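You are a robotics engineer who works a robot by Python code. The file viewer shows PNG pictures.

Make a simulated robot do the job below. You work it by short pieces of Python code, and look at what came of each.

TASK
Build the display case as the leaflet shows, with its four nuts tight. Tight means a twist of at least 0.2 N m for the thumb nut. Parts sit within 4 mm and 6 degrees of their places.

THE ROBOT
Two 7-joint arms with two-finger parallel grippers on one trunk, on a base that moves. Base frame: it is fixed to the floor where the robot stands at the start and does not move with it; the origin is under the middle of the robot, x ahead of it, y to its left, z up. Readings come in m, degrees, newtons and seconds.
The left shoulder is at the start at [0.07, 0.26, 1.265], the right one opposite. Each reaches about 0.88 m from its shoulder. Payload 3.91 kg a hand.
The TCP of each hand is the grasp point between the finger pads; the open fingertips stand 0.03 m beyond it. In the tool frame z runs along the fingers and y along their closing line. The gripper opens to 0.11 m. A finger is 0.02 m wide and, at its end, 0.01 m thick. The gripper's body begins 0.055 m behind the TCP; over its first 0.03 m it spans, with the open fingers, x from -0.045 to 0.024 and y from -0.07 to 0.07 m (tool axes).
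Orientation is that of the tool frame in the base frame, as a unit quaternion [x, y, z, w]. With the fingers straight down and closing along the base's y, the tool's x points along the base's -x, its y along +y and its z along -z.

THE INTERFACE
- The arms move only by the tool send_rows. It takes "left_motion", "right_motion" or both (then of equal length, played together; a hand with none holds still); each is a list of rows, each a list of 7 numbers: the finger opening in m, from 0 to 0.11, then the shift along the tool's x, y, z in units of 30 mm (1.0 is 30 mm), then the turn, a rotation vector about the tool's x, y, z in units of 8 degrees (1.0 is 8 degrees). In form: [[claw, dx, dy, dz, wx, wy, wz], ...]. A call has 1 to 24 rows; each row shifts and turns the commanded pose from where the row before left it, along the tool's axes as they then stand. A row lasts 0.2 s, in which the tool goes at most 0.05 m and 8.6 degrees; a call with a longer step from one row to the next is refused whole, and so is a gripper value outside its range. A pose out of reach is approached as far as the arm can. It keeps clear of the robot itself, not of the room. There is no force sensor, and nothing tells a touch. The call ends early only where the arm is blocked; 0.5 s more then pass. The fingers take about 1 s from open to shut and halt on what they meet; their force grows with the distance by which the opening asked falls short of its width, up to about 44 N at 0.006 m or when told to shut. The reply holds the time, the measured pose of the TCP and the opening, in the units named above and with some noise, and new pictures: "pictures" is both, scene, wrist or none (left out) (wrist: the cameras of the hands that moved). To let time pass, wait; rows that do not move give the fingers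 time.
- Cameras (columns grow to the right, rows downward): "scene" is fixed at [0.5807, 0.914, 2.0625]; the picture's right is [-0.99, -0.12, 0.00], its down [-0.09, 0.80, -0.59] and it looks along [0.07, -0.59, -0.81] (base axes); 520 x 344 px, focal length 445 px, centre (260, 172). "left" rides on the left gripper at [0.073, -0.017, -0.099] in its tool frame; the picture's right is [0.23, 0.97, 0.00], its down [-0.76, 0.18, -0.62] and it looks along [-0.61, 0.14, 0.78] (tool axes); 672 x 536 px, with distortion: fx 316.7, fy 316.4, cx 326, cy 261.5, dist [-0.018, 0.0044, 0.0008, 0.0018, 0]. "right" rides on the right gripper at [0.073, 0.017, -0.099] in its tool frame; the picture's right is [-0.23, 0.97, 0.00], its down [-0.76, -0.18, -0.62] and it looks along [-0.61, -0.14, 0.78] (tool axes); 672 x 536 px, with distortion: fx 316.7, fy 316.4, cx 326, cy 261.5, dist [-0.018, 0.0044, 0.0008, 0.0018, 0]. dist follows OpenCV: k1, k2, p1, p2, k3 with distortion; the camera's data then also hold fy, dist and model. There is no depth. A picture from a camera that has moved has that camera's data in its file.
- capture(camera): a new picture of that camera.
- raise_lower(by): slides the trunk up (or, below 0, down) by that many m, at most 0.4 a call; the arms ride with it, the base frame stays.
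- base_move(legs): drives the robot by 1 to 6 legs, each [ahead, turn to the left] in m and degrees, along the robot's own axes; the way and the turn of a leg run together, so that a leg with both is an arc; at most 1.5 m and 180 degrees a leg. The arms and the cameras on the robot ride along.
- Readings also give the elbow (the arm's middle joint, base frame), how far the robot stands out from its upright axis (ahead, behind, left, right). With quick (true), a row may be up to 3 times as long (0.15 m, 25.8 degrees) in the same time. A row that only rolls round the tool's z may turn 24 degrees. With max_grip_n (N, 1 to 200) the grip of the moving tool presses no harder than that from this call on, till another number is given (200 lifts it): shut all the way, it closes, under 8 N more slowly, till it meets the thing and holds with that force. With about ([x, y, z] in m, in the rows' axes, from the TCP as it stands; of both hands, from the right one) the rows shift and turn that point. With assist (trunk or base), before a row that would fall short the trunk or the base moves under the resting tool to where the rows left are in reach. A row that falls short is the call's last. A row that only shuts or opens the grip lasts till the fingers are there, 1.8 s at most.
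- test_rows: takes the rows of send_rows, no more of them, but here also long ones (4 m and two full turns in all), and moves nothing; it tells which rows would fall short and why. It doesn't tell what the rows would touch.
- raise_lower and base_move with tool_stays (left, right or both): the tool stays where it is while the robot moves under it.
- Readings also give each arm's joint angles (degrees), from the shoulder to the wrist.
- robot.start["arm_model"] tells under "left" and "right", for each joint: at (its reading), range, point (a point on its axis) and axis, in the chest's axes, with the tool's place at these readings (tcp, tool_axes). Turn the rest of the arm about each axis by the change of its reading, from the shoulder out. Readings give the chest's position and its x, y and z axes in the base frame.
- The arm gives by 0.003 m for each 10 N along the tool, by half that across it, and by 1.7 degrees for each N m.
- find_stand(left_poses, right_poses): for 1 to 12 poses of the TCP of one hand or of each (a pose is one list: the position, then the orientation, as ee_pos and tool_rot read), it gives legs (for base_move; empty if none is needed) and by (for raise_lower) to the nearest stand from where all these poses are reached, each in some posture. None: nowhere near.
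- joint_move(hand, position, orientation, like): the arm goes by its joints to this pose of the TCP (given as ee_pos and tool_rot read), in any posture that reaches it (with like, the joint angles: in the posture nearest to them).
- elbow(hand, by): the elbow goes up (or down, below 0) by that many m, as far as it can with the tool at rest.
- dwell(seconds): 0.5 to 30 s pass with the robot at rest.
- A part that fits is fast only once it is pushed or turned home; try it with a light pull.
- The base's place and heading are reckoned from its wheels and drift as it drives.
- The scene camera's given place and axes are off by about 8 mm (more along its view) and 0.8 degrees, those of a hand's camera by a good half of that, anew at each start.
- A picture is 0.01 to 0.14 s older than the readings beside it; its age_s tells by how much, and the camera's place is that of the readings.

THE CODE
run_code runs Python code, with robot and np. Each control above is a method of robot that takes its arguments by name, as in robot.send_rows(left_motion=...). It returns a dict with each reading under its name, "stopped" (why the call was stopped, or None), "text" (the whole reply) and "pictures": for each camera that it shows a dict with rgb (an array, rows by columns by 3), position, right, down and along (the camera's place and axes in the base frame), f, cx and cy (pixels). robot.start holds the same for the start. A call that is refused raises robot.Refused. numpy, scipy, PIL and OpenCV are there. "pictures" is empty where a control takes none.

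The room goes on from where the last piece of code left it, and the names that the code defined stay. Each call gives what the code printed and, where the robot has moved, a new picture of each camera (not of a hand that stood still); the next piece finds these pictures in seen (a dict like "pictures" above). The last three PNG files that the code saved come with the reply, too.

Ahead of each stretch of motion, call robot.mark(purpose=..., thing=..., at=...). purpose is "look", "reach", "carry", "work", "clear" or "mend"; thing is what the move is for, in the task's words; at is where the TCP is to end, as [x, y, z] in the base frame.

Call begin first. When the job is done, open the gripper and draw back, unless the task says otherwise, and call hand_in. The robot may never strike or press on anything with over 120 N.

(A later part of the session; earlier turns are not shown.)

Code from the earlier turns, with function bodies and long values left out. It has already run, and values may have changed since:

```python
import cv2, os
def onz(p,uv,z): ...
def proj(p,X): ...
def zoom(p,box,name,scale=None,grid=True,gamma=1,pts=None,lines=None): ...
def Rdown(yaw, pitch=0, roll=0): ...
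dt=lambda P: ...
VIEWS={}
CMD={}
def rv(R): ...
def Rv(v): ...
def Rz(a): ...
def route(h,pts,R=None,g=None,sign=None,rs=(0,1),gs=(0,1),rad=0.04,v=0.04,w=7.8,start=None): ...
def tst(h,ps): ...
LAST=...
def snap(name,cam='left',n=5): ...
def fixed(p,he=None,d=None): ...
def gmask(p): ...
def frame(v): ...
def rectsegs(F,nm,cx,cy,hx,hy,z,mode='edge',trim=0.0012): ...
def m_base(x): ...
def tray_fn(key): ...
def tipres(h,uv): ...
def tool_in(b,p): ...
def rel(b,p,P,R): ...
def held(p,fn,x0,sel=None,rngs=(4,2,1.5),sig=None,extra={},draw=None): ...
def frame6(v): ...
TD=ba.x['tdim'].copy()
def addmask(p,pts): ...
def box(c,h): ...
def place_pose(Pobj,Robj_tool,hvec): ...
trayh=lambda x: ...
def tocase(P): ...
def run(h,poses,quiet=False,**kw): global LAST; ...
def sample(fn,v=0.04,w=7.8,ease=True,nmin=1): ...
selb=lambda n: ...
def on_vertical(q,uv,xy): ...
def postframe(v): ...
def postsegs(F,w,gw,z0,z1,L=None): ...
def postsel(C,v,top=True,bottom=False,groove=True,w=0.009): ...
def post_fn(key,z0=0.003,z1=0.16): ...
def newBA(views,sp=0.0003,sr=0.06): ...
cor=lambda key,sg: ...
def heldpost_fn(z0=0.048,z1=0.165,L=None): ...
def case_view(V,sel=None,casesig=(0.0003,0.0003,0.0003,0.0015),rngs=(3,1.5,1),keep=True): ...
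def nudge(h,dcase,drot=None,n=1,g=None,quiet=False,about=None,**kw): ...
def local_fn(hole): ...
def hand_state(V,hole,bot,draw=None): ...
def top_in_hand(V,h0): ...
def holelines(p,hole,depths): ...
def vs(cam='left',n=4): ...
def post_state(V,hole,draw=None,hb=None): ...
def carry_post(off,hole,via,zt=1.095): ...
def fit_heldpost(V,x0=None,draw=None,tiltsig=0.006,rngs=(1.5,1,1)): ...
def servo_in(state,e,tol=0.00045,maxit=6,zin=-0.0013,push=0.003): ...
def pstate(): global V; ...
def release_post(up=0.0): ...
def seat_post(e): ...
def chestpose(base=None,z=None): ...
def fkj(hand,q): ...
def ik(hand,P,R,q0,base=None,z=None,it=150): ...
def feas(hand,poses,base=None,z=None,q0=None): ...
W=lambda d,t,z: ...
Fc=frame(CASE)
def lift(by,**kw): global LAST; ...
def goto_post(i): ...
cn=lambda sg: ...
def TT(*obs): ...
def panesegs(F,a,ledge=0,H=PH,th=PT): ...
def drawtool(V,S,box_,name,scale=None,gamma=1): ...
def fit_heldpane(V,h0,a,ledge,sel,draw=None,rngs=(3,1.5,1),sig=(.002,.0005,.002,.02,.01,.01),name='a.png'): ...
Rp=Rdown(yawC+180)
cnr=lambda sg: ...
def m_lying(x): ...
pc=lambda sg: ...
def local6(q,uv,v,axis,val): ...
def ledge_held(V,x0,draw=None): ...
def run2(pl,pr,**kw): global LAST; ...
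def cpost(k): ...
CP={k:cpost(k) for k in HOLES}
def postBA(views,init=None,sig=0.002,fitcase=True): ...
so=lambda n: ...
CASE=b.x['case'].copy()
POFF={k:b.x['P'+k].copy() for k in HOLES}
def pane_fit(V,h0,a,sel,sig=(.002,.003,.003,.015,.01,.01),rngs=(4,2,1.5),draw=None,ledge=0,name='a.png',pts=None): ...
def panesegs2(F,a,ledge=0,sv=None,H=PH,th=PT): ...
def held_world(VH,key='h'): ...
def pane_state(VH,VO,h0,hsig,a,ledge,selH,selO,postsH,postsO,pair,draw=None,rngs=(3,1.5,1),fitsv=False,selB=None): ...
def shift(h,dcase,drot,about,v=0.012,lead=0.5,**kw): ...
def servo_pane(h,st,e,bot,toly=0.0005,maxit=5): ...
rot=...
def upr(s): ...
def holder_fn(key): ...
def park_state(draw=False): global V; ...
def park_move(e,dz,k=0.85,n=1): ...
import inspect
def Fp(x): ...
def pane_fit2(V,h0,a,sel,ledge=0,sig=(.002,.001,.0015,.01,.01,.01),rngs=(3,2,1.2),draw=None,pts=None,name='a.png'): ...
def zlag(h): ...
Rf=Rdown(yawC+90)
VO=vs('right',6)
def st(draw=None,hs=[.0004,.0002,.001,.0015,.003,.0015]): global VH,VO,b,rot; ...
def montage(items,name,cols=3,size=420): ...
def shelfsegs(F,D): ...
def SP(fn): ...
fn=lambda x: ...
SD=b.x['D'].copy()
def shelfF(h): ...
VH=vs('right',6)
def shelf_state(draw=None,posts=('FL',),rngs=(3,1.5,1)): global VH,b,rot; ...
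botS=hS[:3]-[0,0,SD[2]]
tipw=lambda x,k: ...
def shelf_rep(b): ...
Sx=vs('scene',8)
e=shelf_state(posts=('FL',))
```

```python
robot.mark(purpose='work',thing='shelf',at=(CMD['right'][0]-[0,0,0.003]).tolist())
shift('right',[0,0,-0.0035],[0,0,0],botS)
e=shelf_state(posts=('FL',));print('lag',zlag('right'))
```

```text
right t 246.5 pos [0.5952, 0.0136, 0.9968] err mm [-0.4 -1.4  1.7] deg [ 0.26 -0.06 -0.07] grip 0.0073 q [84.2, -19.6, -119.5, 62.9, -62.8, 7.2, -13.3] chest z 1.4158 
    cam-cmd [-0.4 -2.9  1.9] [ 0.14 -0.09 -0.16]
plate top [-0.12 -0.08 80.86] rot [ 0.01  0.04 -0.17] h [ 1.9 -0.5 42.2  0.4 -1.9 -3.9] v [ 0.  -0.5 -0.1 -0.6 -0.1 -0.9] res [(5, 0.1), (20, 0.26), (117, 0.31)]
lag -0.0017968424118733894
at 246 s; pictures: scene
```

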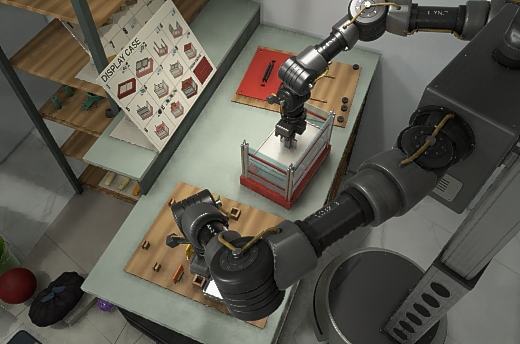

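```python
shift('right',[0,0,-0.003],[0,0,0],botS)
e=shelf_state(posts=('FL',));print('lag',zlag('right'))
Sx=vs('scene',10);zoom(Sx,(232,120,320,215),'b.png',scale=11)
```

```text
right t 246.9 pos [0.5952, 0.0136, 0.9967] err mm [-0.4 -1.4  4.6] deg [ 0.26 -0.06 -0.07] grip 0.0073 q [84.1, -19.7, -119.6, 62.6, -62.8, 7.3, -13.5] chest z 1.4164 
    cam-cmd [-0.4 -2.9  4.8] [ 0.16 -0.12 -0.16]
plate top [-0.24 -0.16 80.74] rot [ 0.03  0.02 -0.17] h [ 1.9 -0.5 42.2  0.1 -1.9 -3.9] v [-0.  -0.5 -0.1 -0.6  0.  -0.9] res [(5, 0.11), (20, 0.24), (115, 0.31)]
lag -0.004689731921527884
at 247 s; pictures: scene, b.png
```

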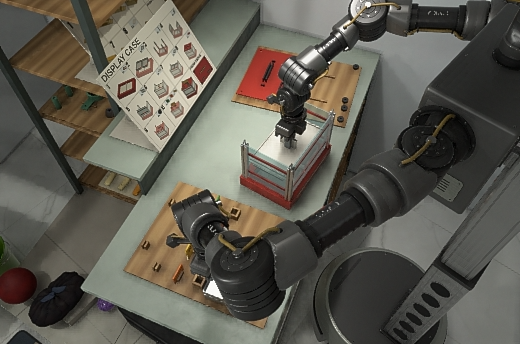

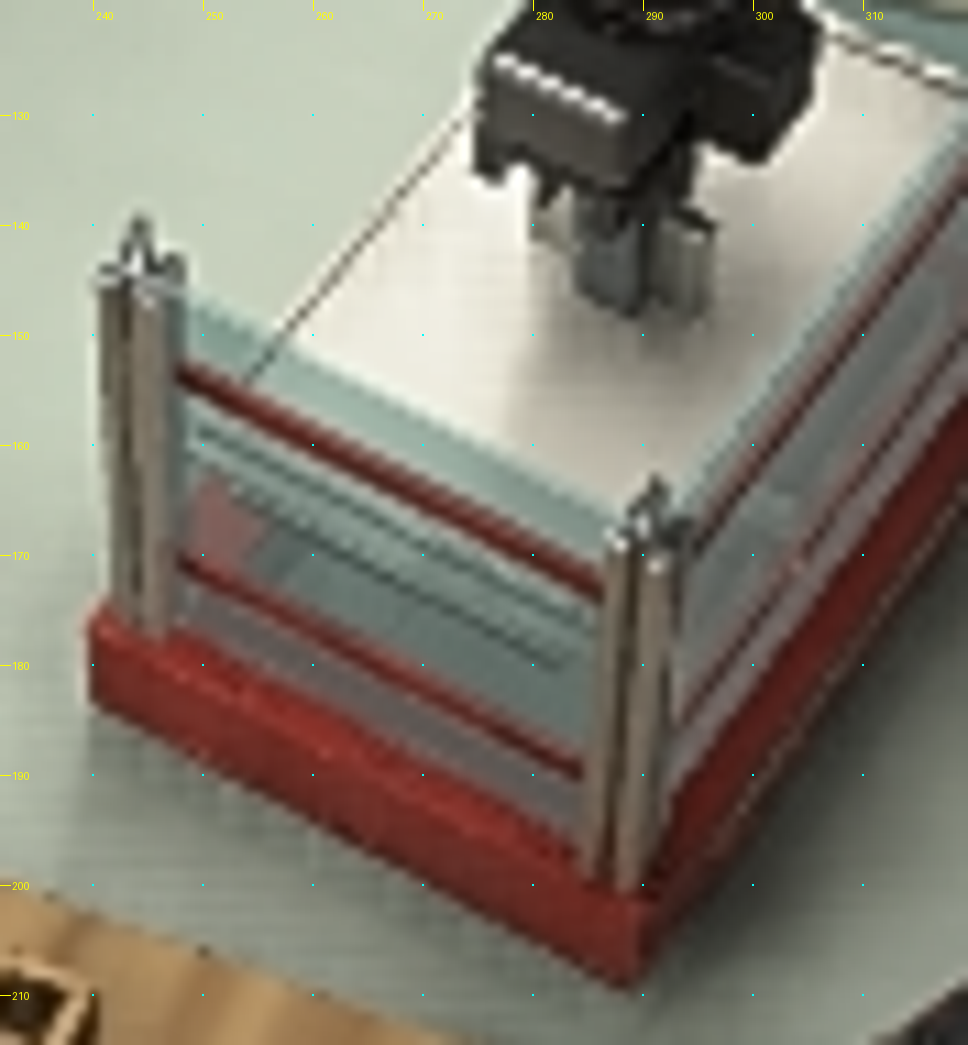

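```python
VL=VIEWS['trayB1']
q=fixed(VL)
for uv in [(294.5,95),(463.5,132.5),(411,244)]: print(dt(onz(q,uv,0.8895)))
b=newBA([VL]);b.par('t',np.r_[W(0.584,0.602,0.8895),np.radians(75)],[.01,.01,.001,.1]);b.par('tdim',TD,1e-5)
b.addpt(VL,lambda x:frame(x['t'])([[TD[0],-TD[1],0],[-TD[0],-TD[1],0],[-TD[0],TD[1],0]]),[(294.5,95),(463.5,132.5),(411,244)],1.5);b.solve()
b.add(VL,tray_fn('t'));b.fit((3,2,1.2));print(dt(b.x['t'][:3]),np.degrees(b.x['t'][3]),[round(float(np.sqrt(np.mean(d**2))),2) for d in b.res(b.x,True)])
b.draw(VL,(260,70,480,260),'a.png');TB=b.x['t'].copy();bT=b
zoom(VIEWS['t5'],(0,0,672,400),'b.png',scale=2)
```

```text
[[0.6303 0.6772 0.8895]]
[[0.6332 0.5536 0.8895]]
[[0.5318 0.5529 0.8895]]
[[0.5818 0.6144 0.889 ]] 75.46762533750474 [0.15, 1.07]
at 247 s; pictures: a.png, b.png
```

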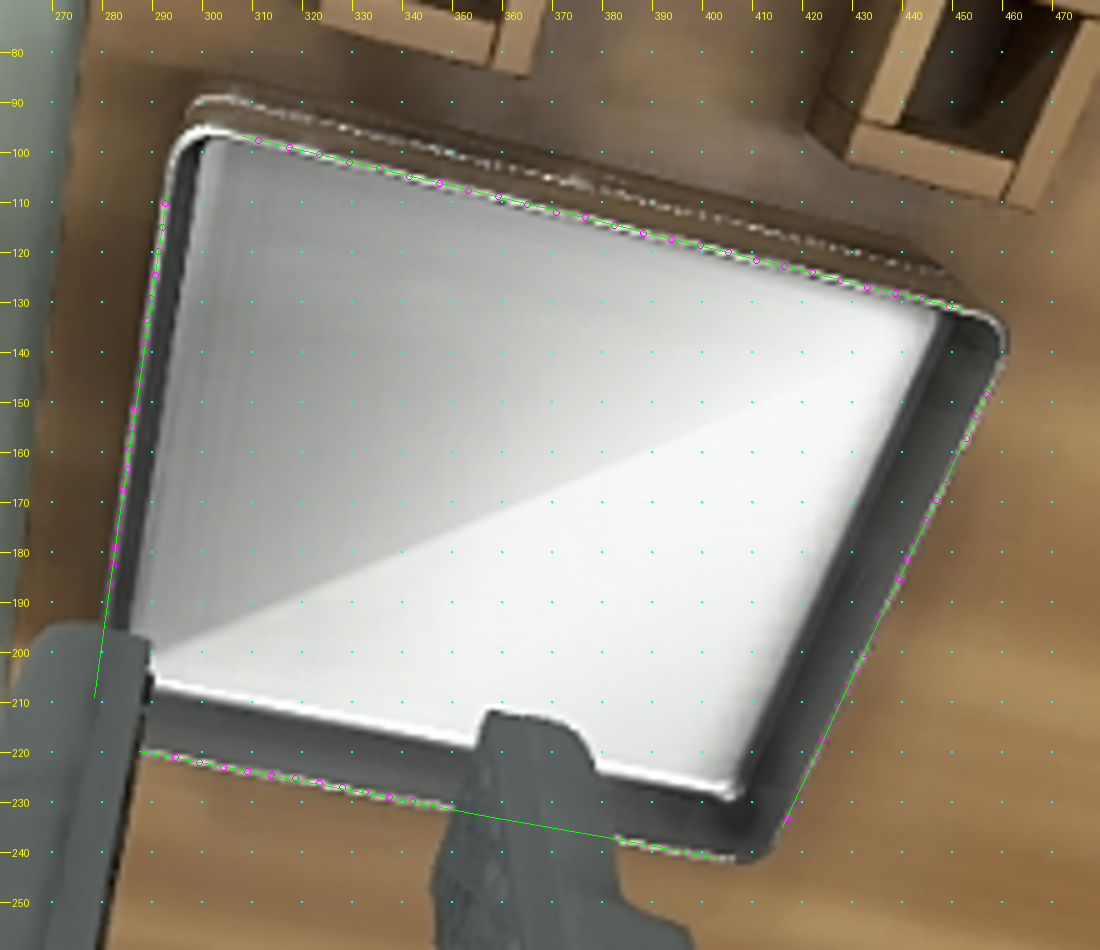

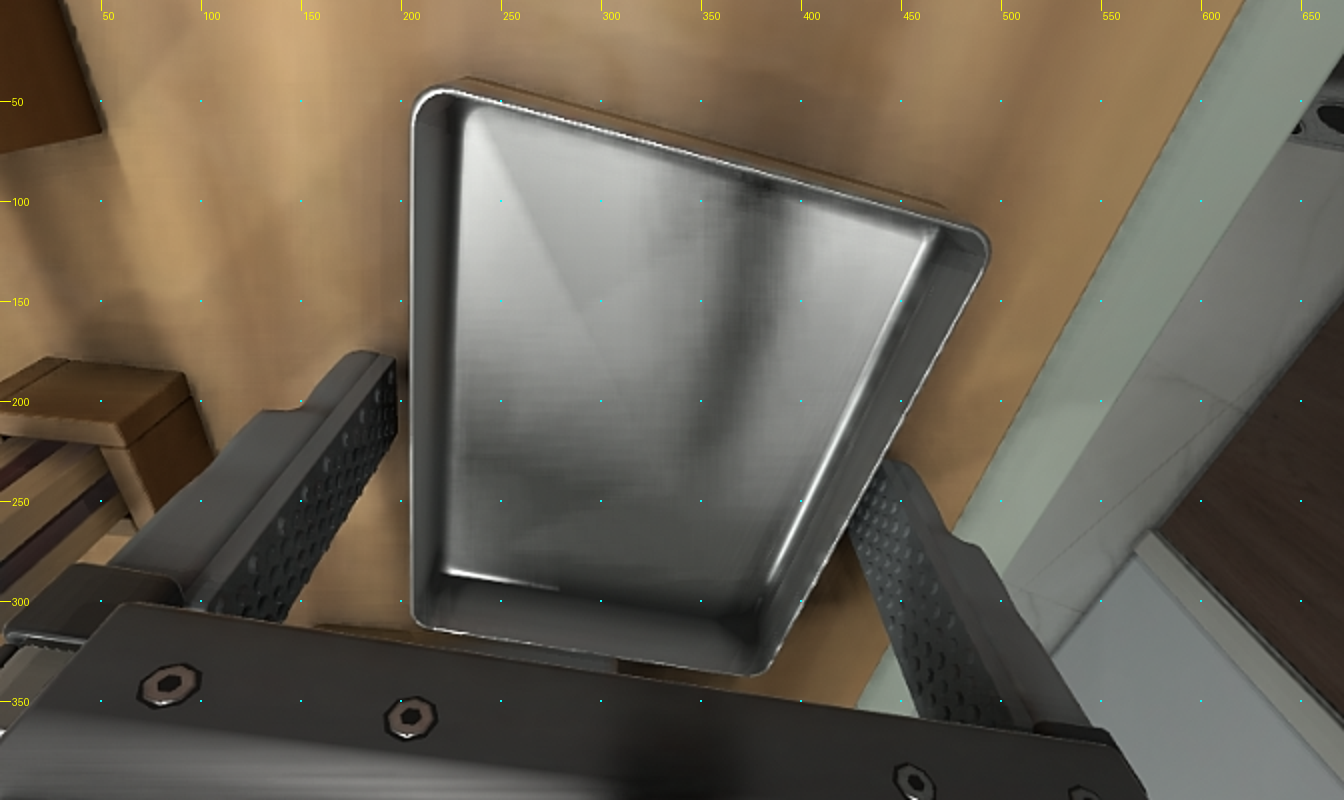

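```python
P,R,g=CMD['right']
robot.mark(purpose='clear',thing='shelf',at=Fc([0.09,-0.25,0.36]).tolist())
run('right',[(P+[0,0,0.005],R,0.028)],quiet=True)
P,R,g=CMD['right']
pr=route('right',[P+[0,0,0.13],Fc([0.09,-0.25,0.36])],R=Rp,rad=0.04,g=0.06,gs=(0.4,1));tst('right',pr)
yT=np.degrees(TB[3]);Rt1=Rdown(yT+90);Gt=frame(TB)([TD[0],0,0.015])
Pc,Rcm=rel(bT,VL,Gt,Rt1);print(Gt,Pc)
pl=route('left',[Pc+[0,0,0.05],Pc+[0,0,0.001]],R=Rcm,rs=(0,0.6),rad=0.02,v=0.022,g=0.022);tst('left',pl)
robot.mark(purpose='reach',thing='third tray',at=Gt.tolist())
run2(pl,pr)
V=snap('trayB2','left',6);VR=vs('right',6)
b=newBA([V]);b.par('t',TB,[.002,.002,.0005,.02]);b.par('tdim',TD,1e-5);b.add(V,tray_fn('t'));b.fit((4,2,1.2));b.draw(V,(200,0,672,400),'a.png')
Pt,Rt=tool_in(b,V);print('wall in tool',((frame(b.x['t'])([TD[0],0,0])-Pt)@Rt*1000).round(1),np.degrees(rv(Rt@Rdown(np.degrees(b.x['t'][3])+90).T)))
zoom(VR,(0,0,672,400),'b.png',scale=2)
```

```text
13 every row is in reach
[0.7366 0.503  0.904 ] [0.7357 0.5062 0.9043]
8 every row is in reach
left t 251.3 pos [0.7379, 0.5036, 0.9046] err mm [ 2.2 -2.6 -0.7] deg [0.02 0.11 0.06] grip 0.0225 q [69.3, 74.7, -121.4, 92.1, -38.9, -6.9, -53.8] chest z 1.4149 
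right t 251.3 pos [0.5695, -0.2532, 1.2446] err mm [-0.9 -1.2  1.4] deg [ 0.   -0.    0.15] grip 0.0595 q [113.0, 8.5, -119.3, 72.4, -72.3, 29.3, -36.9] chest z 1.4149 
trayB2 cam-cmd [ 2.4 -2.8 -1.5] [-0.02  0.05 -0.01]
wall in tool [-0.7  1.3 15. ] [0.1897 0.1728 0.5822]
at 251 s; pictures: scene, right, left, a.png, b.png
```

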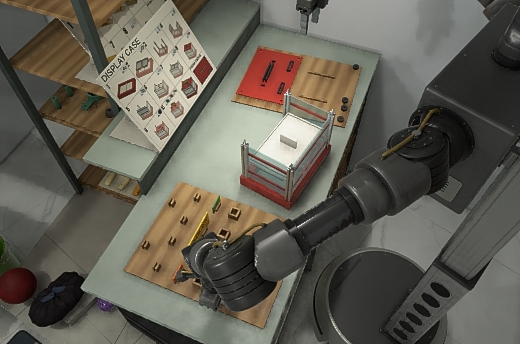

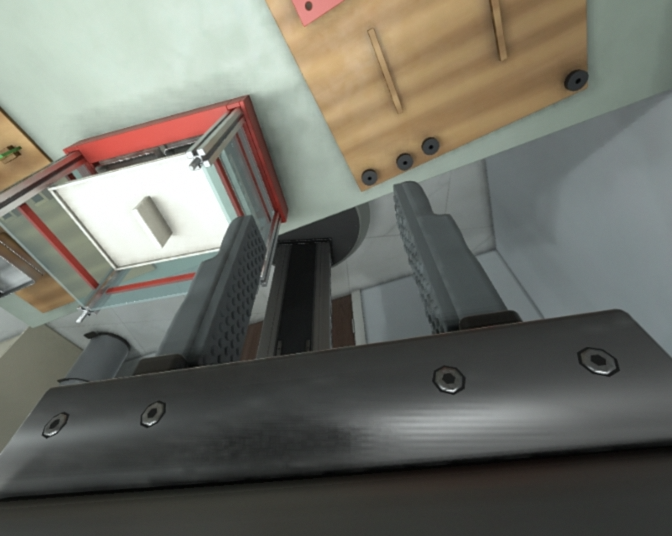

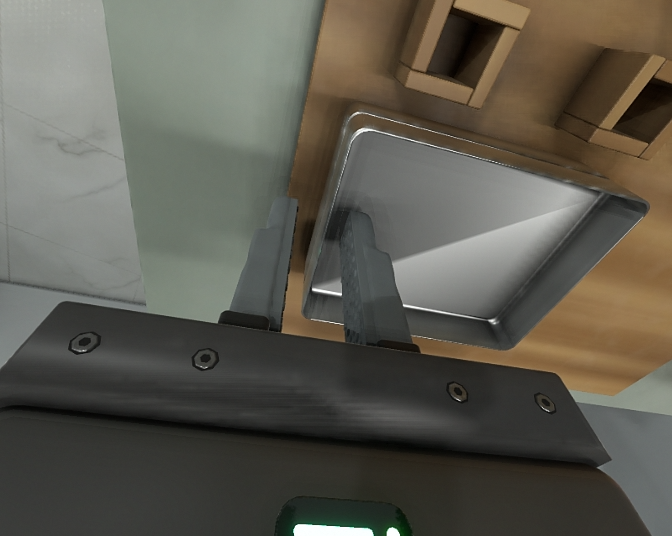

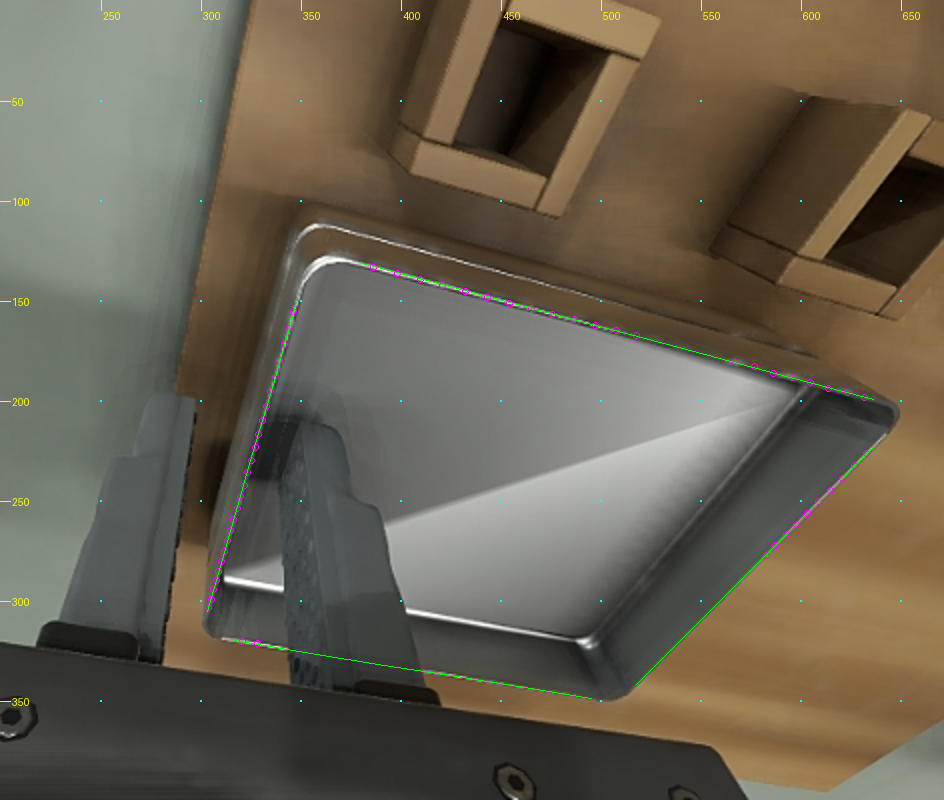

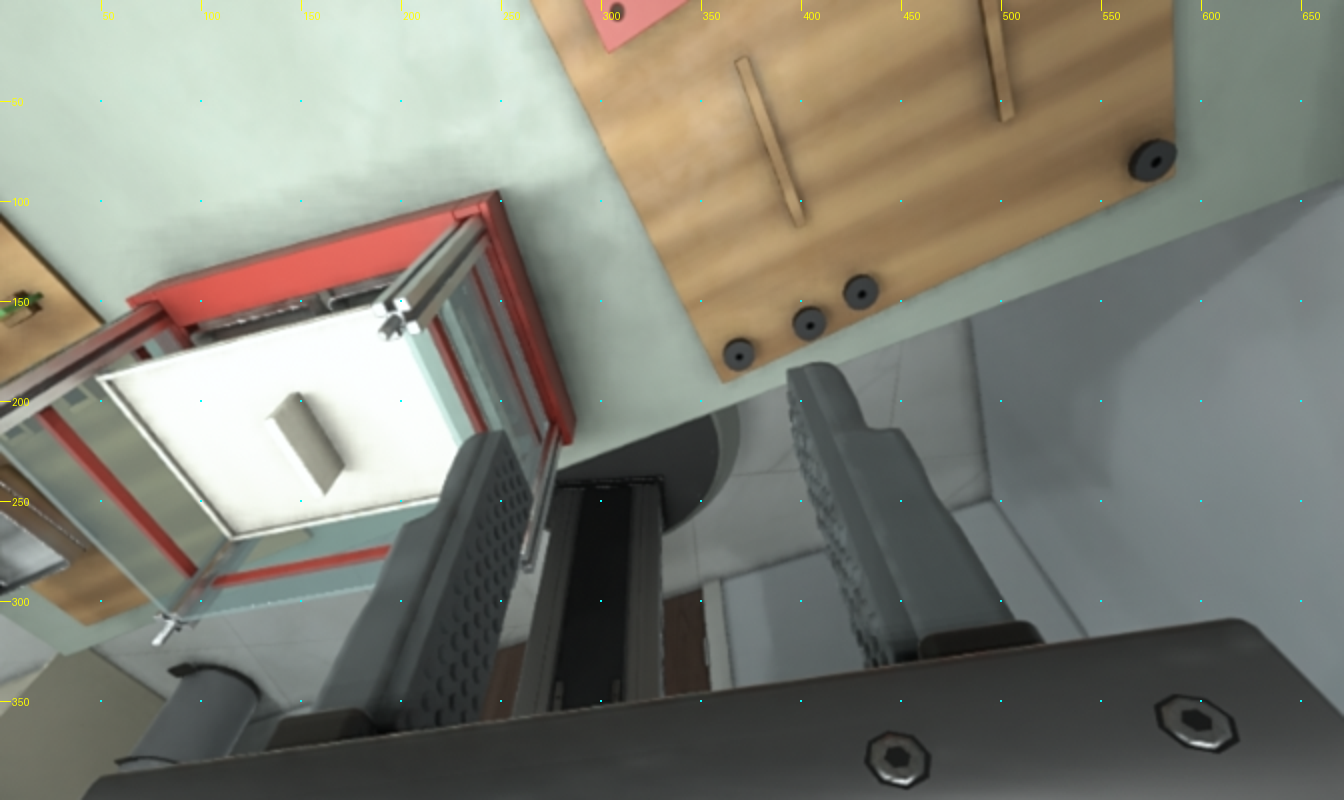

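```python
P,R,g=CMD['left'];P1=P+R@np.array([-0.0005,0.0011,0.0005]);R1=Rz(-0.5)@R
run('left',[(P1,R1,0.010),(P1,R1,0.0)],max_grip_n=200,quiet=True)
robot.mark(purpose='carry',thing='third tray',at=Fc([0.0621,-0.0575,0.0808+0.022+0.015]).tolist())
run('left',route('left',[P1+[0,0,0.03]],v=0.012))
trayP=lambda x:rectsegs(frame6(x['h']),'r',0,0,TD[1],TD[0],0,'bright',trim=0.009)
h0=np.array([0,TD[0],0.0147,0,0,0])
V=snap('trayB3','left',4);bh=held(V,trayP,h0,rngs=(6,3,1.5),sig=[.002,.002,.003,.04,.02,.01],draw=(200,0,672,400));h1=bh.x['h'].copy()
import time;time.sleep(1.5)
V=vs('left',4);bh=held(V,trayP,h1,rngs=(4,2,1.5),sig=[.002,.002,.003,.04,.02,.01]);print(LAST['left_grip_width'])
```

```text
left t 253.4 pos [0.737, 0.5019, 0.9325] err mm [ 2.1 -3.3 -2.3] deg [0.13 0.1  0.11] grip 0.002 q [73.0, 77.9, -119.5, 96.4, -44.6, -8.1, -53.8] chest z 1.4152 
    cam-cmd [ 2.8 -3.6 -2. ] [ 0.14  0.13 -0.03]
trayB3 cam-cmd [ 3.  -3.9 -2.2] [ 0.14  0.13 -0.03]
h [-0.43 61.55 14.99 -7.72 -7.63 -1.34] +- [ 0.29  0.29  0.96 13.01  4.39  2.81]
[('tool', 55, 0.38)]
h [-0.48 61.6  15.13 -9.69 -8.35 -1.67] +- [ 0.29  0.29  0.97 13.13  4.42  2.83]
[('tool', 55, 0.38)]
0.002
at 253 s; pictures: scene, left, a.png
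```

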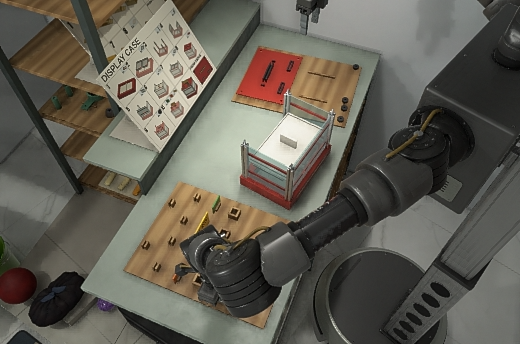

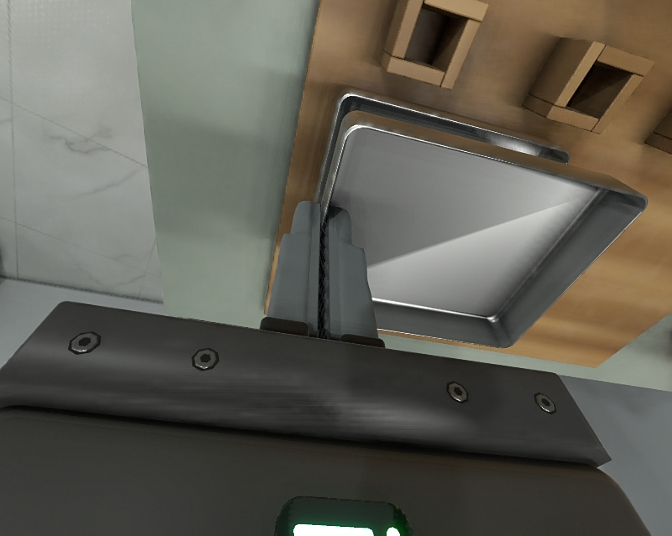

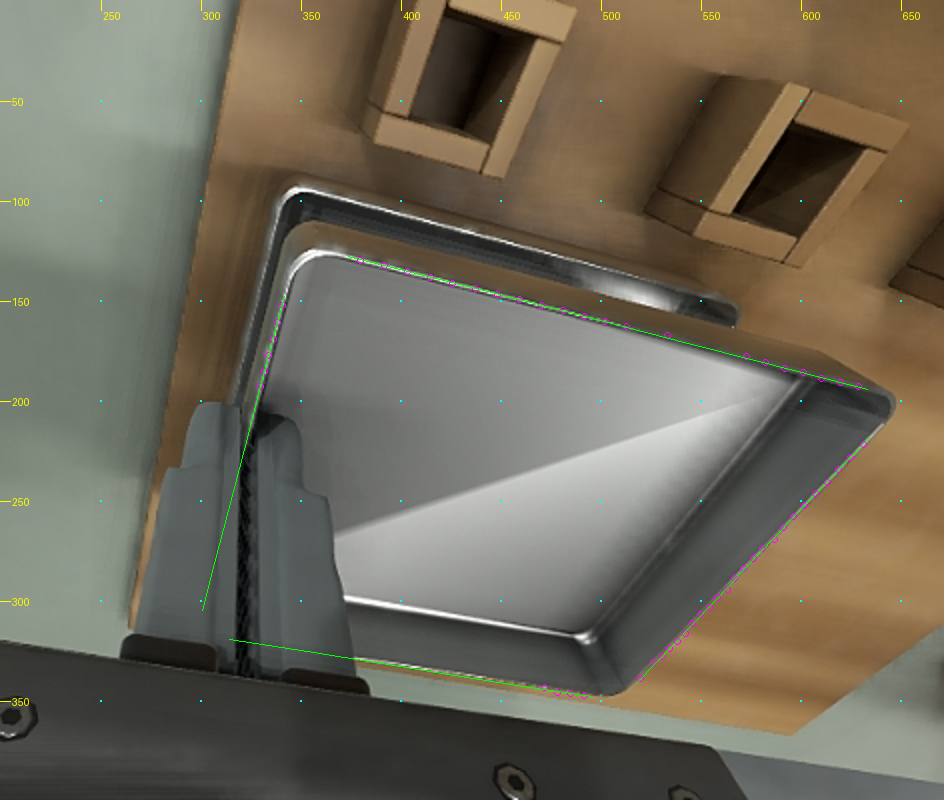

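```python
hT3=np.array([-0.00045,0.0616,0.015,-0.007,-0.007,-0.0015])
def tray_target(h,y,zrim):
    Rt=Rf@Rv(h[3:]).T;return Fc([0,y,zrim])-Rt@h[:3],Rt
Ph,Rt_=tray_target(hT3,-0.060,0.150)
P,R,g=CMD['left']
zc=CASE[2]+0.247
ps=route('left',[np.r_[P[:2]+(Ph[:2]-P[:2])*0.12,zc],np.r_[Ph[:2],zc],Ph],R=Rt_,rs=(0.15,0.75),rad=0.05,v=0.03,w=6)
tst('left',ps)
for p_ in ps:
    c=np.array([tocase(p_[0]+p_[1]@np.array(v_)) for v_ in ([.05,0,.037],[-.05,0,.037],[.05,.124,.037],[-.05,.124,.037])]);print(c.min(0).round(3),c.max(0).round(3))
```

```text
24 every row is in reach
[-0.137  0.37   0.024] [-0.016  0.51   0.024]
[-0.135  0.364  0.042] [-0.014  0.504  0.042]
[-0.133  0.354  0.069] [-0.011  0.495  0.07 ]
[-0.13   0.345  0.096] [-0.009  0.485  0.097]
[-0.128  0.335  0.124] [-0.007  0.476  0.124]
[-0.126  0.33   0.149] [-0.016  0.462  0.149]
[-0.126  0.323  0.174] [-0.024  0.449  0.174]
[-0.134  0.304  0.195] [-0.02   0.438  0.195]
[-0.139  0.278  0.207] [-0.015  0.421  0.207]
[-0.143  0.251  0.21 ] [-0.009  0.4    0.21 ]
[-0.146  0.225  0.21 ] [-0.004  0.379  0.21 ]
[-0.148  0.2    0.21 ] [0.    0.358 0.21 ]
[-0.149  0.177  0.21 ] [0.004 0.336 0.21 ]
[-0.149  0.155  0.21 ] [0.008 0.314 0.21 ]
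[-0.148  0.135  0.21 ] [0.011 0.292 0.21 ]
[-0.145  0.115  0.21 ] [0.014 0.27  0.21 ]
[-0.141  0.097  0.21 ] [0.017 0.247 0.21 ]
[-0.136  0.08   0.209] [0.019 0.223 0.21 ]
[-0.129  0.064  0.209] [0.021 0.199 0.21 ]
[-0.121  0.049  0.209] [0.023 0.175 0.21 ]
[-0.111  0.034  0.209] [0.025 0.15  0.21 ]
[-0.1    0.021  0.209] [0.027 0.125 0.21 ]
[-0.091 -0.002  0.209] [0.033 0.098 0.21 ]
[-0.084 -0.031  0.209] [0.04 0.07 0.21]
[-0.076 -0.059  0.209] [0.048 0.042 0.21 ]
[-0.069 -0.086  0.204] [0.055 0.014 0.206]
[-0.064 -0.106  0.185] [ 0.06  -0.006  0.186]
[-0.063 -0.111  0.156] [ 0.061 -0.01   0.158]
[-0.063 -0.111  0.137] [ 0.061 -0.01   0.139]
[-0.063 -0.111  0.127] [ 0.061 -0.01   0.129]
at 253 s; pictures: scene
```

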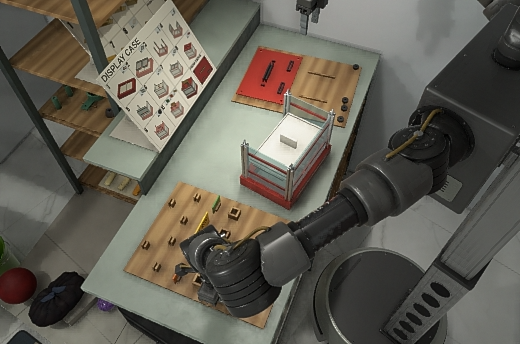

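```python
run('left',ps)
def tray_state(h0,draw=None,obs=True,selO=None):
    global VH,VO,b,rot
    VH=vs('left',5);VO=vs('right',5);VH['mask']=gmask(VH)
    b=postBA([(VH,[],None),(VO,['FR'],['ox+'])],POFF,0.0003);b.par('h',h0,[.001,.001,.001,.006,.006,.004]);b.par('sh',[-0.0002,-0.0002,0.0808-SD[2],-0.003],[.0006,.0006,.0004,.004])
    Fw=held_world(VH);fn=lambda x:rectsegs(Fw(x),'r',0,0,TD[1],TD[0],0,'bright',trim=0.009)
    W_=dict(VH);W_['mask']=VH['mask'].copy();q=b.posed(VH)
    pts=box([0,0,0.011],[TD[1]+.002,TD[0]+.002,0.012]);pp=np.vstack([np.linspace(pts[i],pts[j],12) for i in range(8) for j in range(i)])
    cv2.fillConvexPoly(W_['mask'],cv2.convexHull(np.clip(proj(q,Fw(b.x)(pp)),-3000,3000).round().astype(np.int32)),1)
    b.add(W_,m_base,['ox+']);b.add(VH,fn)
    sf=lambda x:shelfsegs(lambda X:frame(x['case'])(frame(x['sh'])(X)),SD)
    b.add(W_,sf,['rx+','hy-','iy+','iy-'])
    if obs: b.add(VO,fn,selO)
    b.fit((4,2,1.2));F=Fw(b.x);c=b.x['case'];Rk_=Rz(np.degrees(c[3]));tc_=lambda X:(np.array(X)-c[:3])@Rk_
    o,ex,ey,ez=tc_(F([[0,0,0],[0,-1,0],[-1,0,0],[0,0,-1]]));rot=np.degrees(rv(np.array([ex-o,ey-o,ez-o]).T))
    print('tray rim',(o*1000).round(1),'rot',rot.round(2),'h',(b.x['h']*1000).round(1),'res',[(len(d),round(float(np.sqrt(np.mean(d**2))),2)) for d in b.res(b.x,True)],'lag',round(zlag('left')*1000,1))
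    if draw:
        for V_,bx,nm in zip((VH,VO),draw,('a.png','b.png')):
            q=b.posed(V_);L=[]
            for pp,f_,sel,sg in b.items:
                if pp['name']==V_['name']:
                    for n_,A_,B2,m_ in f_(b.x):
                        if sel is None or n_ in sel:
                            X=np.linspace(A_,B2,16);ok=((X-q['position'])@q['along']>0.03)
                            if ok.sum()>1: L.append(proj(q,X[ok]))
            zoom(V_,bx,nm,lines=L,pts=np.vstack([o_[5] for o_ in b.obs if o_[0]['name']==V_['name']]))
    return o
o=tray_state(hT3,draw=[(0,0,672,400),(30,80,310,330)],obs=False)
```

```text
left t 261.1 pos [0.6247, -0.0718, 1.0485] err mm [-2.  -3.1 -0.1] deg [-0.01 -0.02 -0.09] grip 0.002 q [90.5, 0.2, -115.6, 73.7, -65.0, 7.0, -95.8] chest z 1.4161 
    cam-cmd [-1.8 -4.7 -1.6] [ 0.   -0.11  0.08]
tray rim [ -0.3 -64.7 148.7] rot [-0.28 -0.19  0.07] h [-0.6 61.5 15.3 -4.7 -1.6 -0.5] res [(24, 0.16), (95, 0.19), (21, 0.27), (59, 0.32), (30, 0.21)] lag 0.9
at 261 s; pictures: scene, left, a.png, b.png
```

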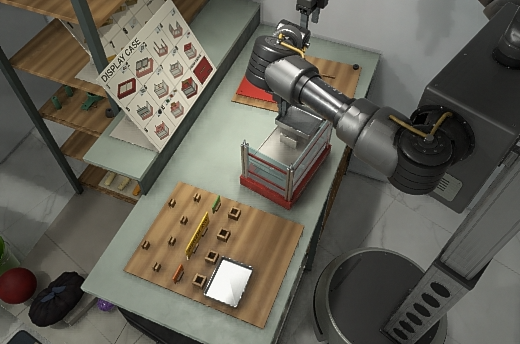

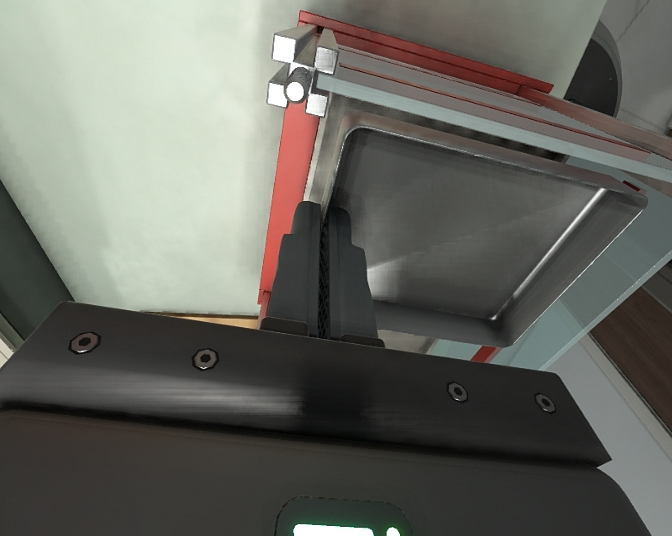

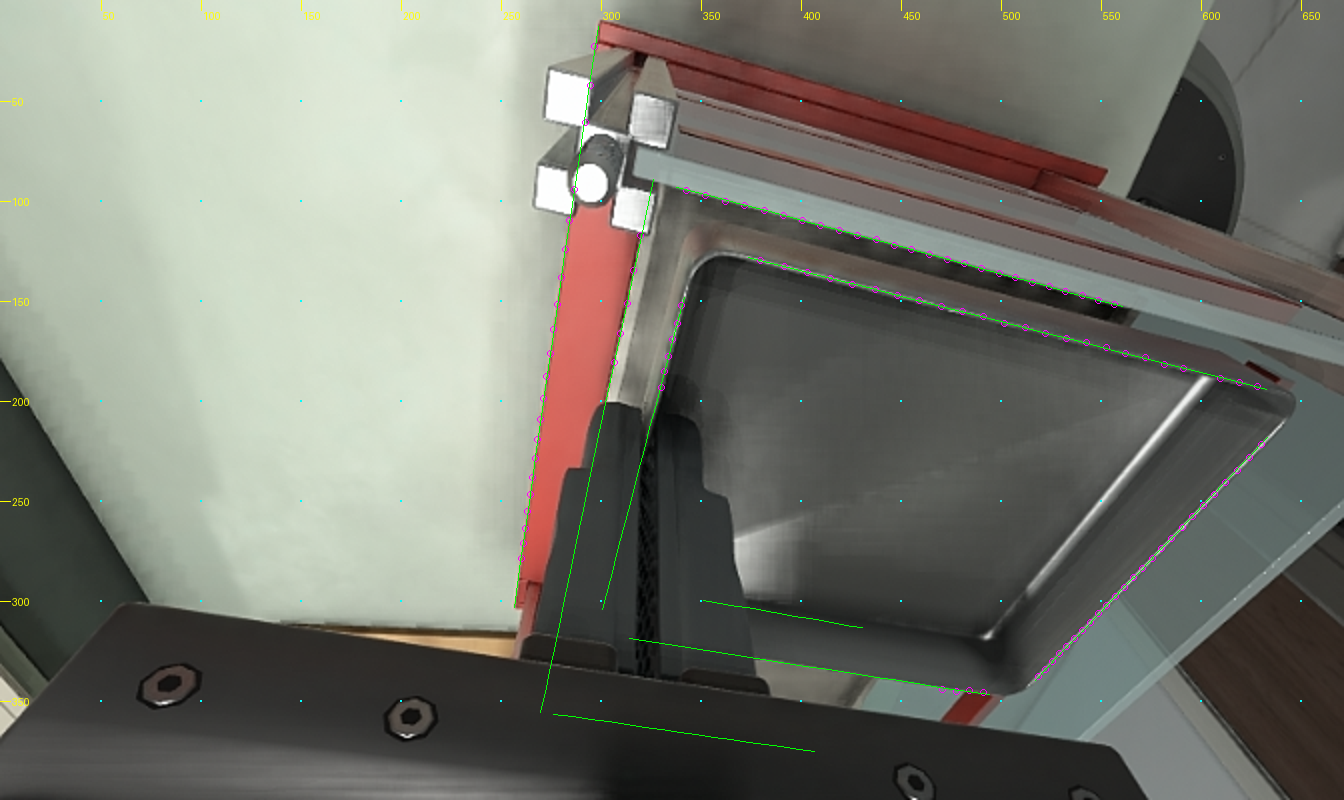

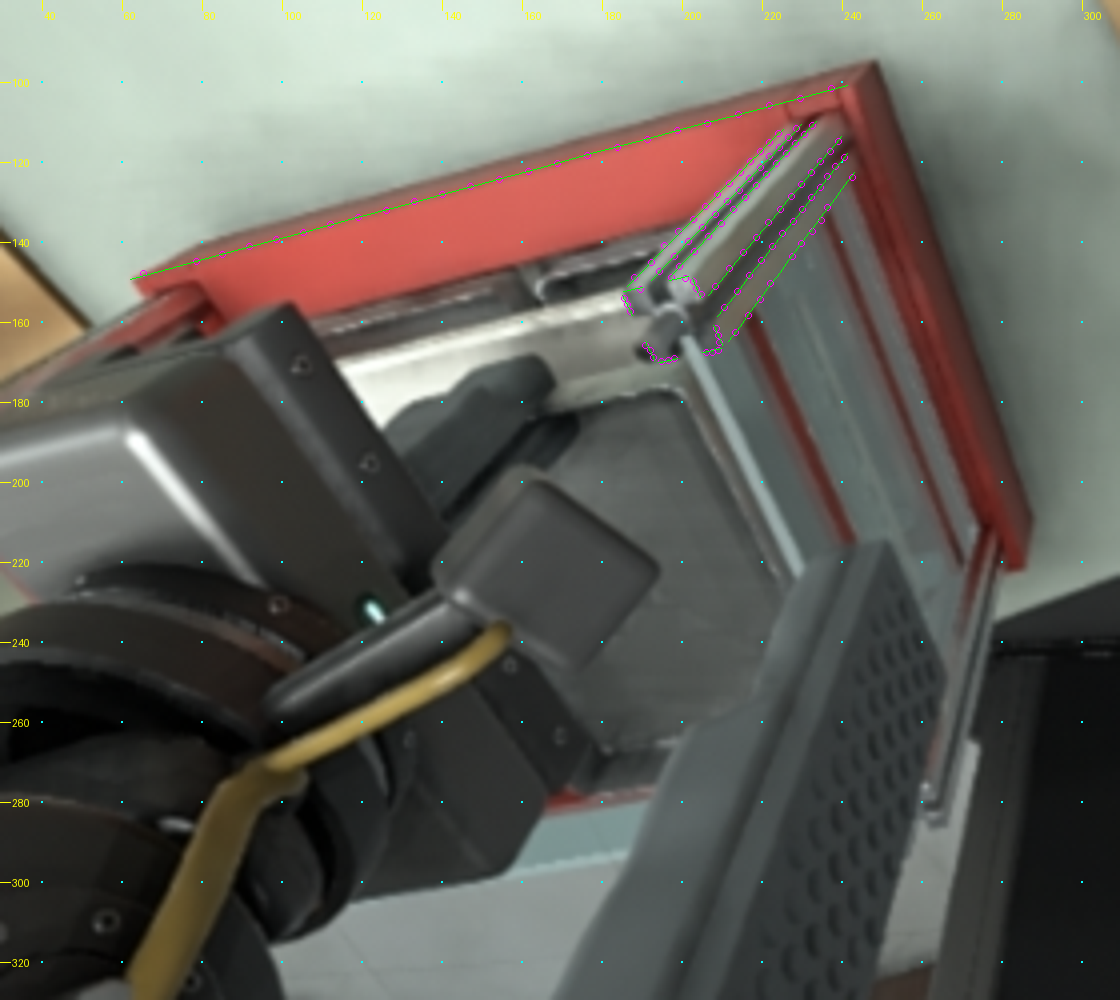

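```python
src=inspect.getsource(tray_state).replace("b.add(W_,m_base,['ox+']);","b.add(W_,m_base,BSEL);[b.add(W_,CP[k][1],['t%d%+d'%(i,s_) for i in range(4) for s_ in (1,-1)]) for k in PSEL];").replace("['rx+','hy-','iy+','iy-']","['rx+']")
exec(src);BSEL=['ox+','oy-'];PSEL=['FR']
o=tray_state(hT3,obs=False)
hT3=b.x['h'].copy();botT=hT3[:3]+[0,0,0.022]
shift('left',[-o[0],-0.0577-o[1],0.1075-o[2]],-rot*0.8,botT,v=0.012,lead=0.35)
o=tray_state(hT3,draw=[(200,0,672,400),(90,120,250,290)],obs=False)
```

```text
tray rim [ -0.5 -64.5 152.1] rot [-0.19 -0.17 -0.02] h [-0.6 61.6 15.3 -4.7 -1.6 -0.5] res [(24, 0.17), (95, 0.2), (48, 0.43), (32, 0.29), (59, 0.32), (5, 0.09)] lag 0.9
left t 262.7 pos [0.6286, -0.0648, 1.0039] err mm [-1.6 -1.9 -0. ] deg [-0.17  0.08  0.05] grip 0.002 q [86.0, 0.2, -117.9, 70.8, -61.8, 4.7, -97.9] chest z 1.4161 
    cam-cmd [-2.2 -0.9 -1.3] [-0.16 -0.13 -0.01]
tray rim [ -1.1 -55.4 105.8] rot [-0.08 -0.2  -0.12] h [-0.6 61.4 15.  -2.6 -4.2  2.4] res [(24, 0.17), (96, 0.22), (37, 0.23), (38, 0.17), (55, 0.32), (5, 0.38)] lag 0.7
at 263 s; pictures: scene, left, a.png, b.png
```

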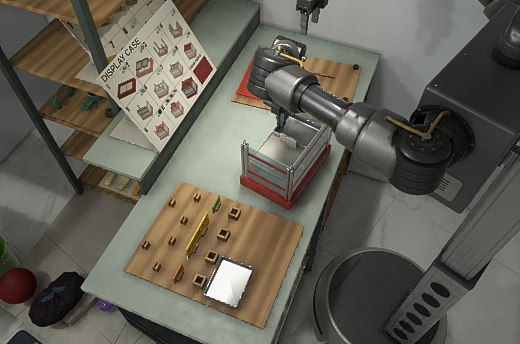

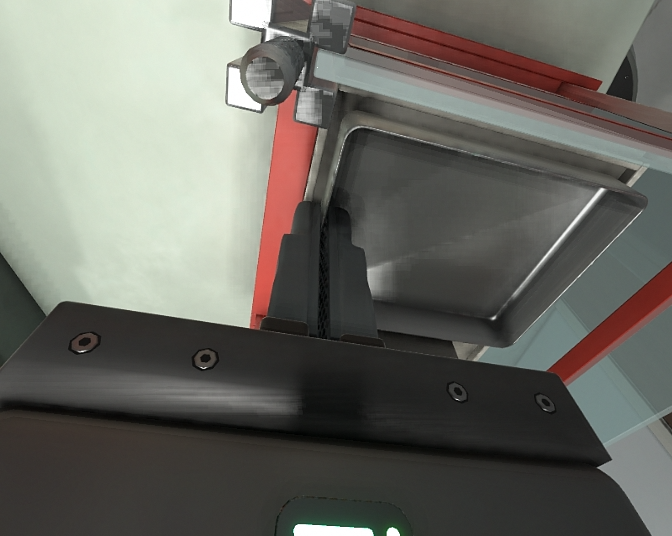

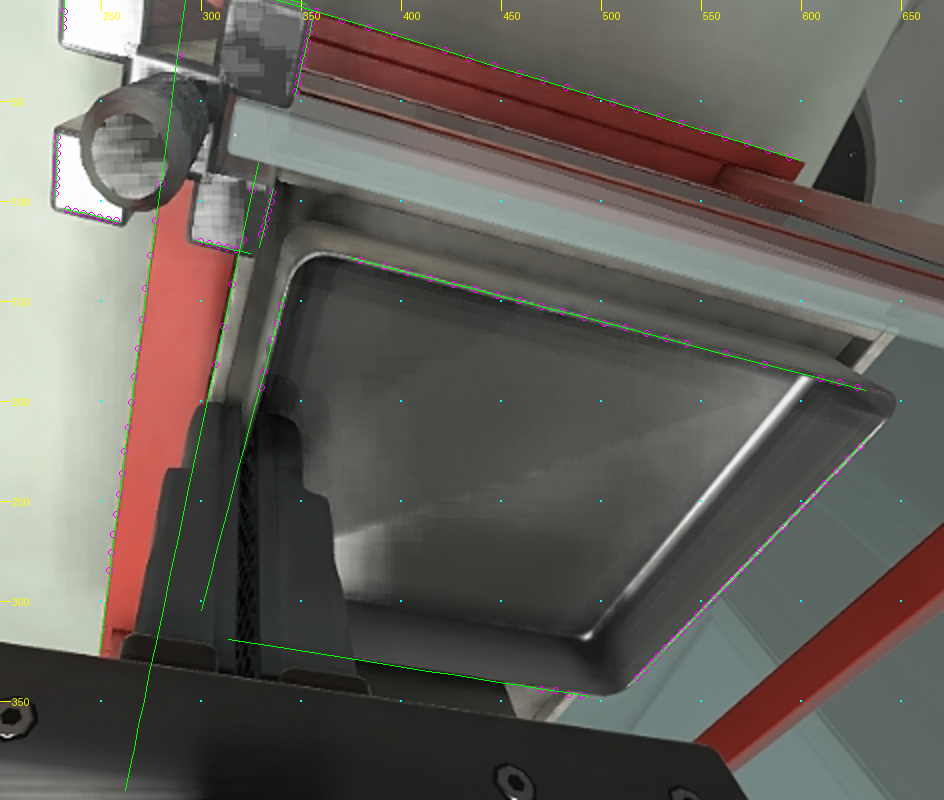

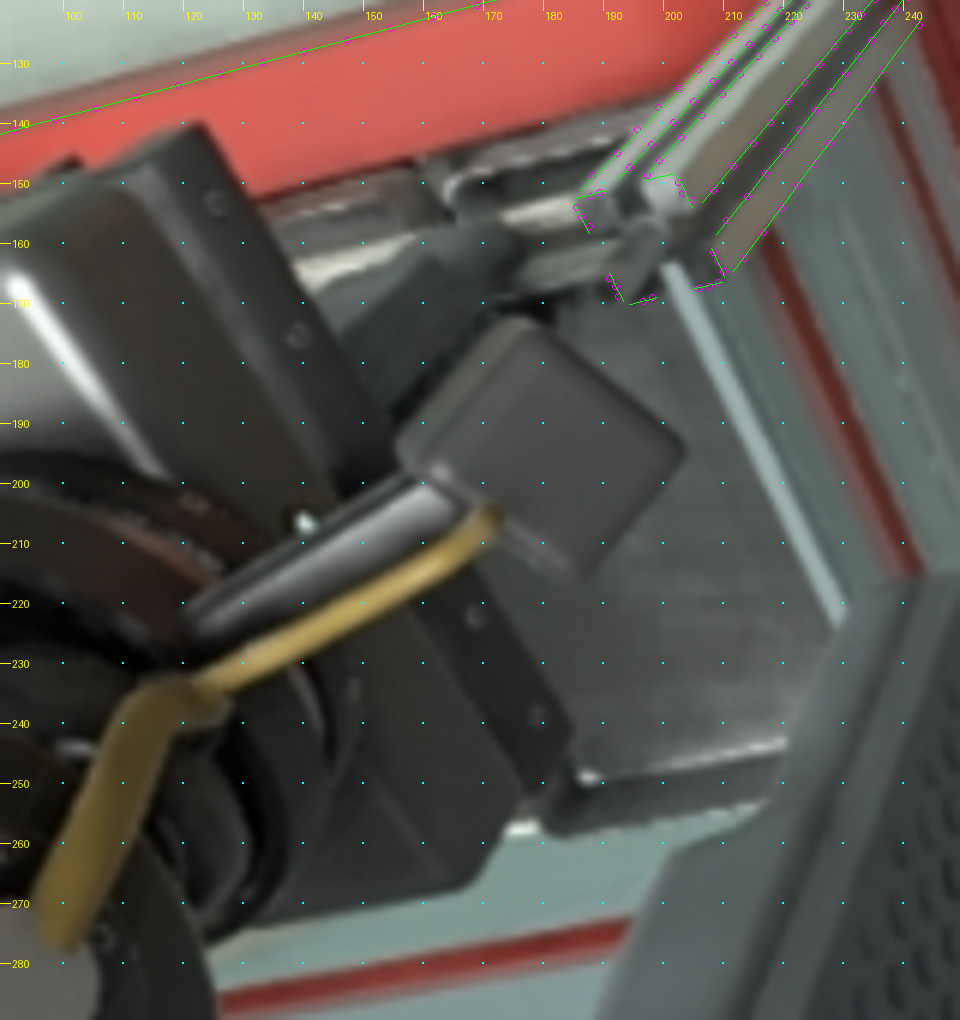

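```python
shift('left',[0.0009,-0.0021,-0.004],-rot*0.5,botT)
o=tray_state(hT3,obs=False)
```

```text
left t 263.3 pos [0.6281, -0.0658, 1.0018] err mm [-2.  -0.7  2. ] deg [-0.12 -0.18 -0.11] grip 0.002 q [85.8, -0.5, -118.2, 69.5, -61.9, 5.2, -98.4] chest z 1.417 
    cam-cmd [-2.8 -1.2  2.3] [-0.17 -0.26 -0.11]
tray rim [ -1.  -57.2 106.2] rot [-0.01 -0.2  -0.22] h [-0.6 61.3 14.7 -3.3 -4.2  2.5] res [(3, 0.23), (46, 0.54), (38, 0.22), (25, 0.39), (54, 0.28), (3, 0.03)] lag -2.1
at 263 s; pictures: scene
```

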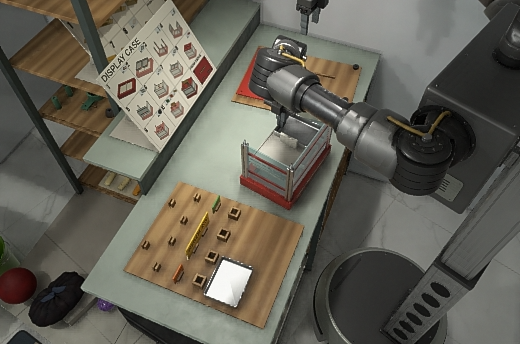

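```python
P,R,g=CMD['left']
robot.mark(purpose='clear',thing='third tray',at=(P+[0,0,0.11]).tolist())
run('left',[(P+[0,0,0.0032],R,0.0),(P+[0,0,0.0035],R,0.016)],quiet=True)
V=snap('trayB4','left',5)
zoom(V,(200,0,672,400),'a.png',scale=2,gamma=0.7)
b=postBA([(V,[],None)],POFF,0.0003);b.par('t',np.r_[Fc([-0.001,-0.057,0.103]),CASE[3]],[.003,.003,.003,.02]);b.par('tdim',TD,1e-5)
b.add(V,m_base,['ox+','oy-']);b.add(V,CP['FR'][1],['t%d%+d'%(i,s_) for i in range(4) for s_ in (1,-1)]);b.add(V,tray_fn('t'));b.fit((4,2,1.2))
def inc(b,v):
    c=b.x['case'];return np.r_[(np.array(v[:3])-c[:3])@Rz(np.degrees(c[3]))*1000,np.degrees(v[3]-c[3])].round(1)
print(inc(b,b.x['t']),[(len(d),round(float(np.sqrt(np.mean(d**2))),2)) for d in b.res(b.x,True)]);b.draw(V,(200,0,672,400),'b.png')
```

```text
trayB4 cam-cmd [-5.1 -2.   0.2] [-0.09 -0.27 -0.05]
[ -1.3 -57.5 101.1   0. ] [(29, 0.22), (28, 0.34), (60, 0.25)]
at 264 s; pictures: scene, left, a.png, b.png
```

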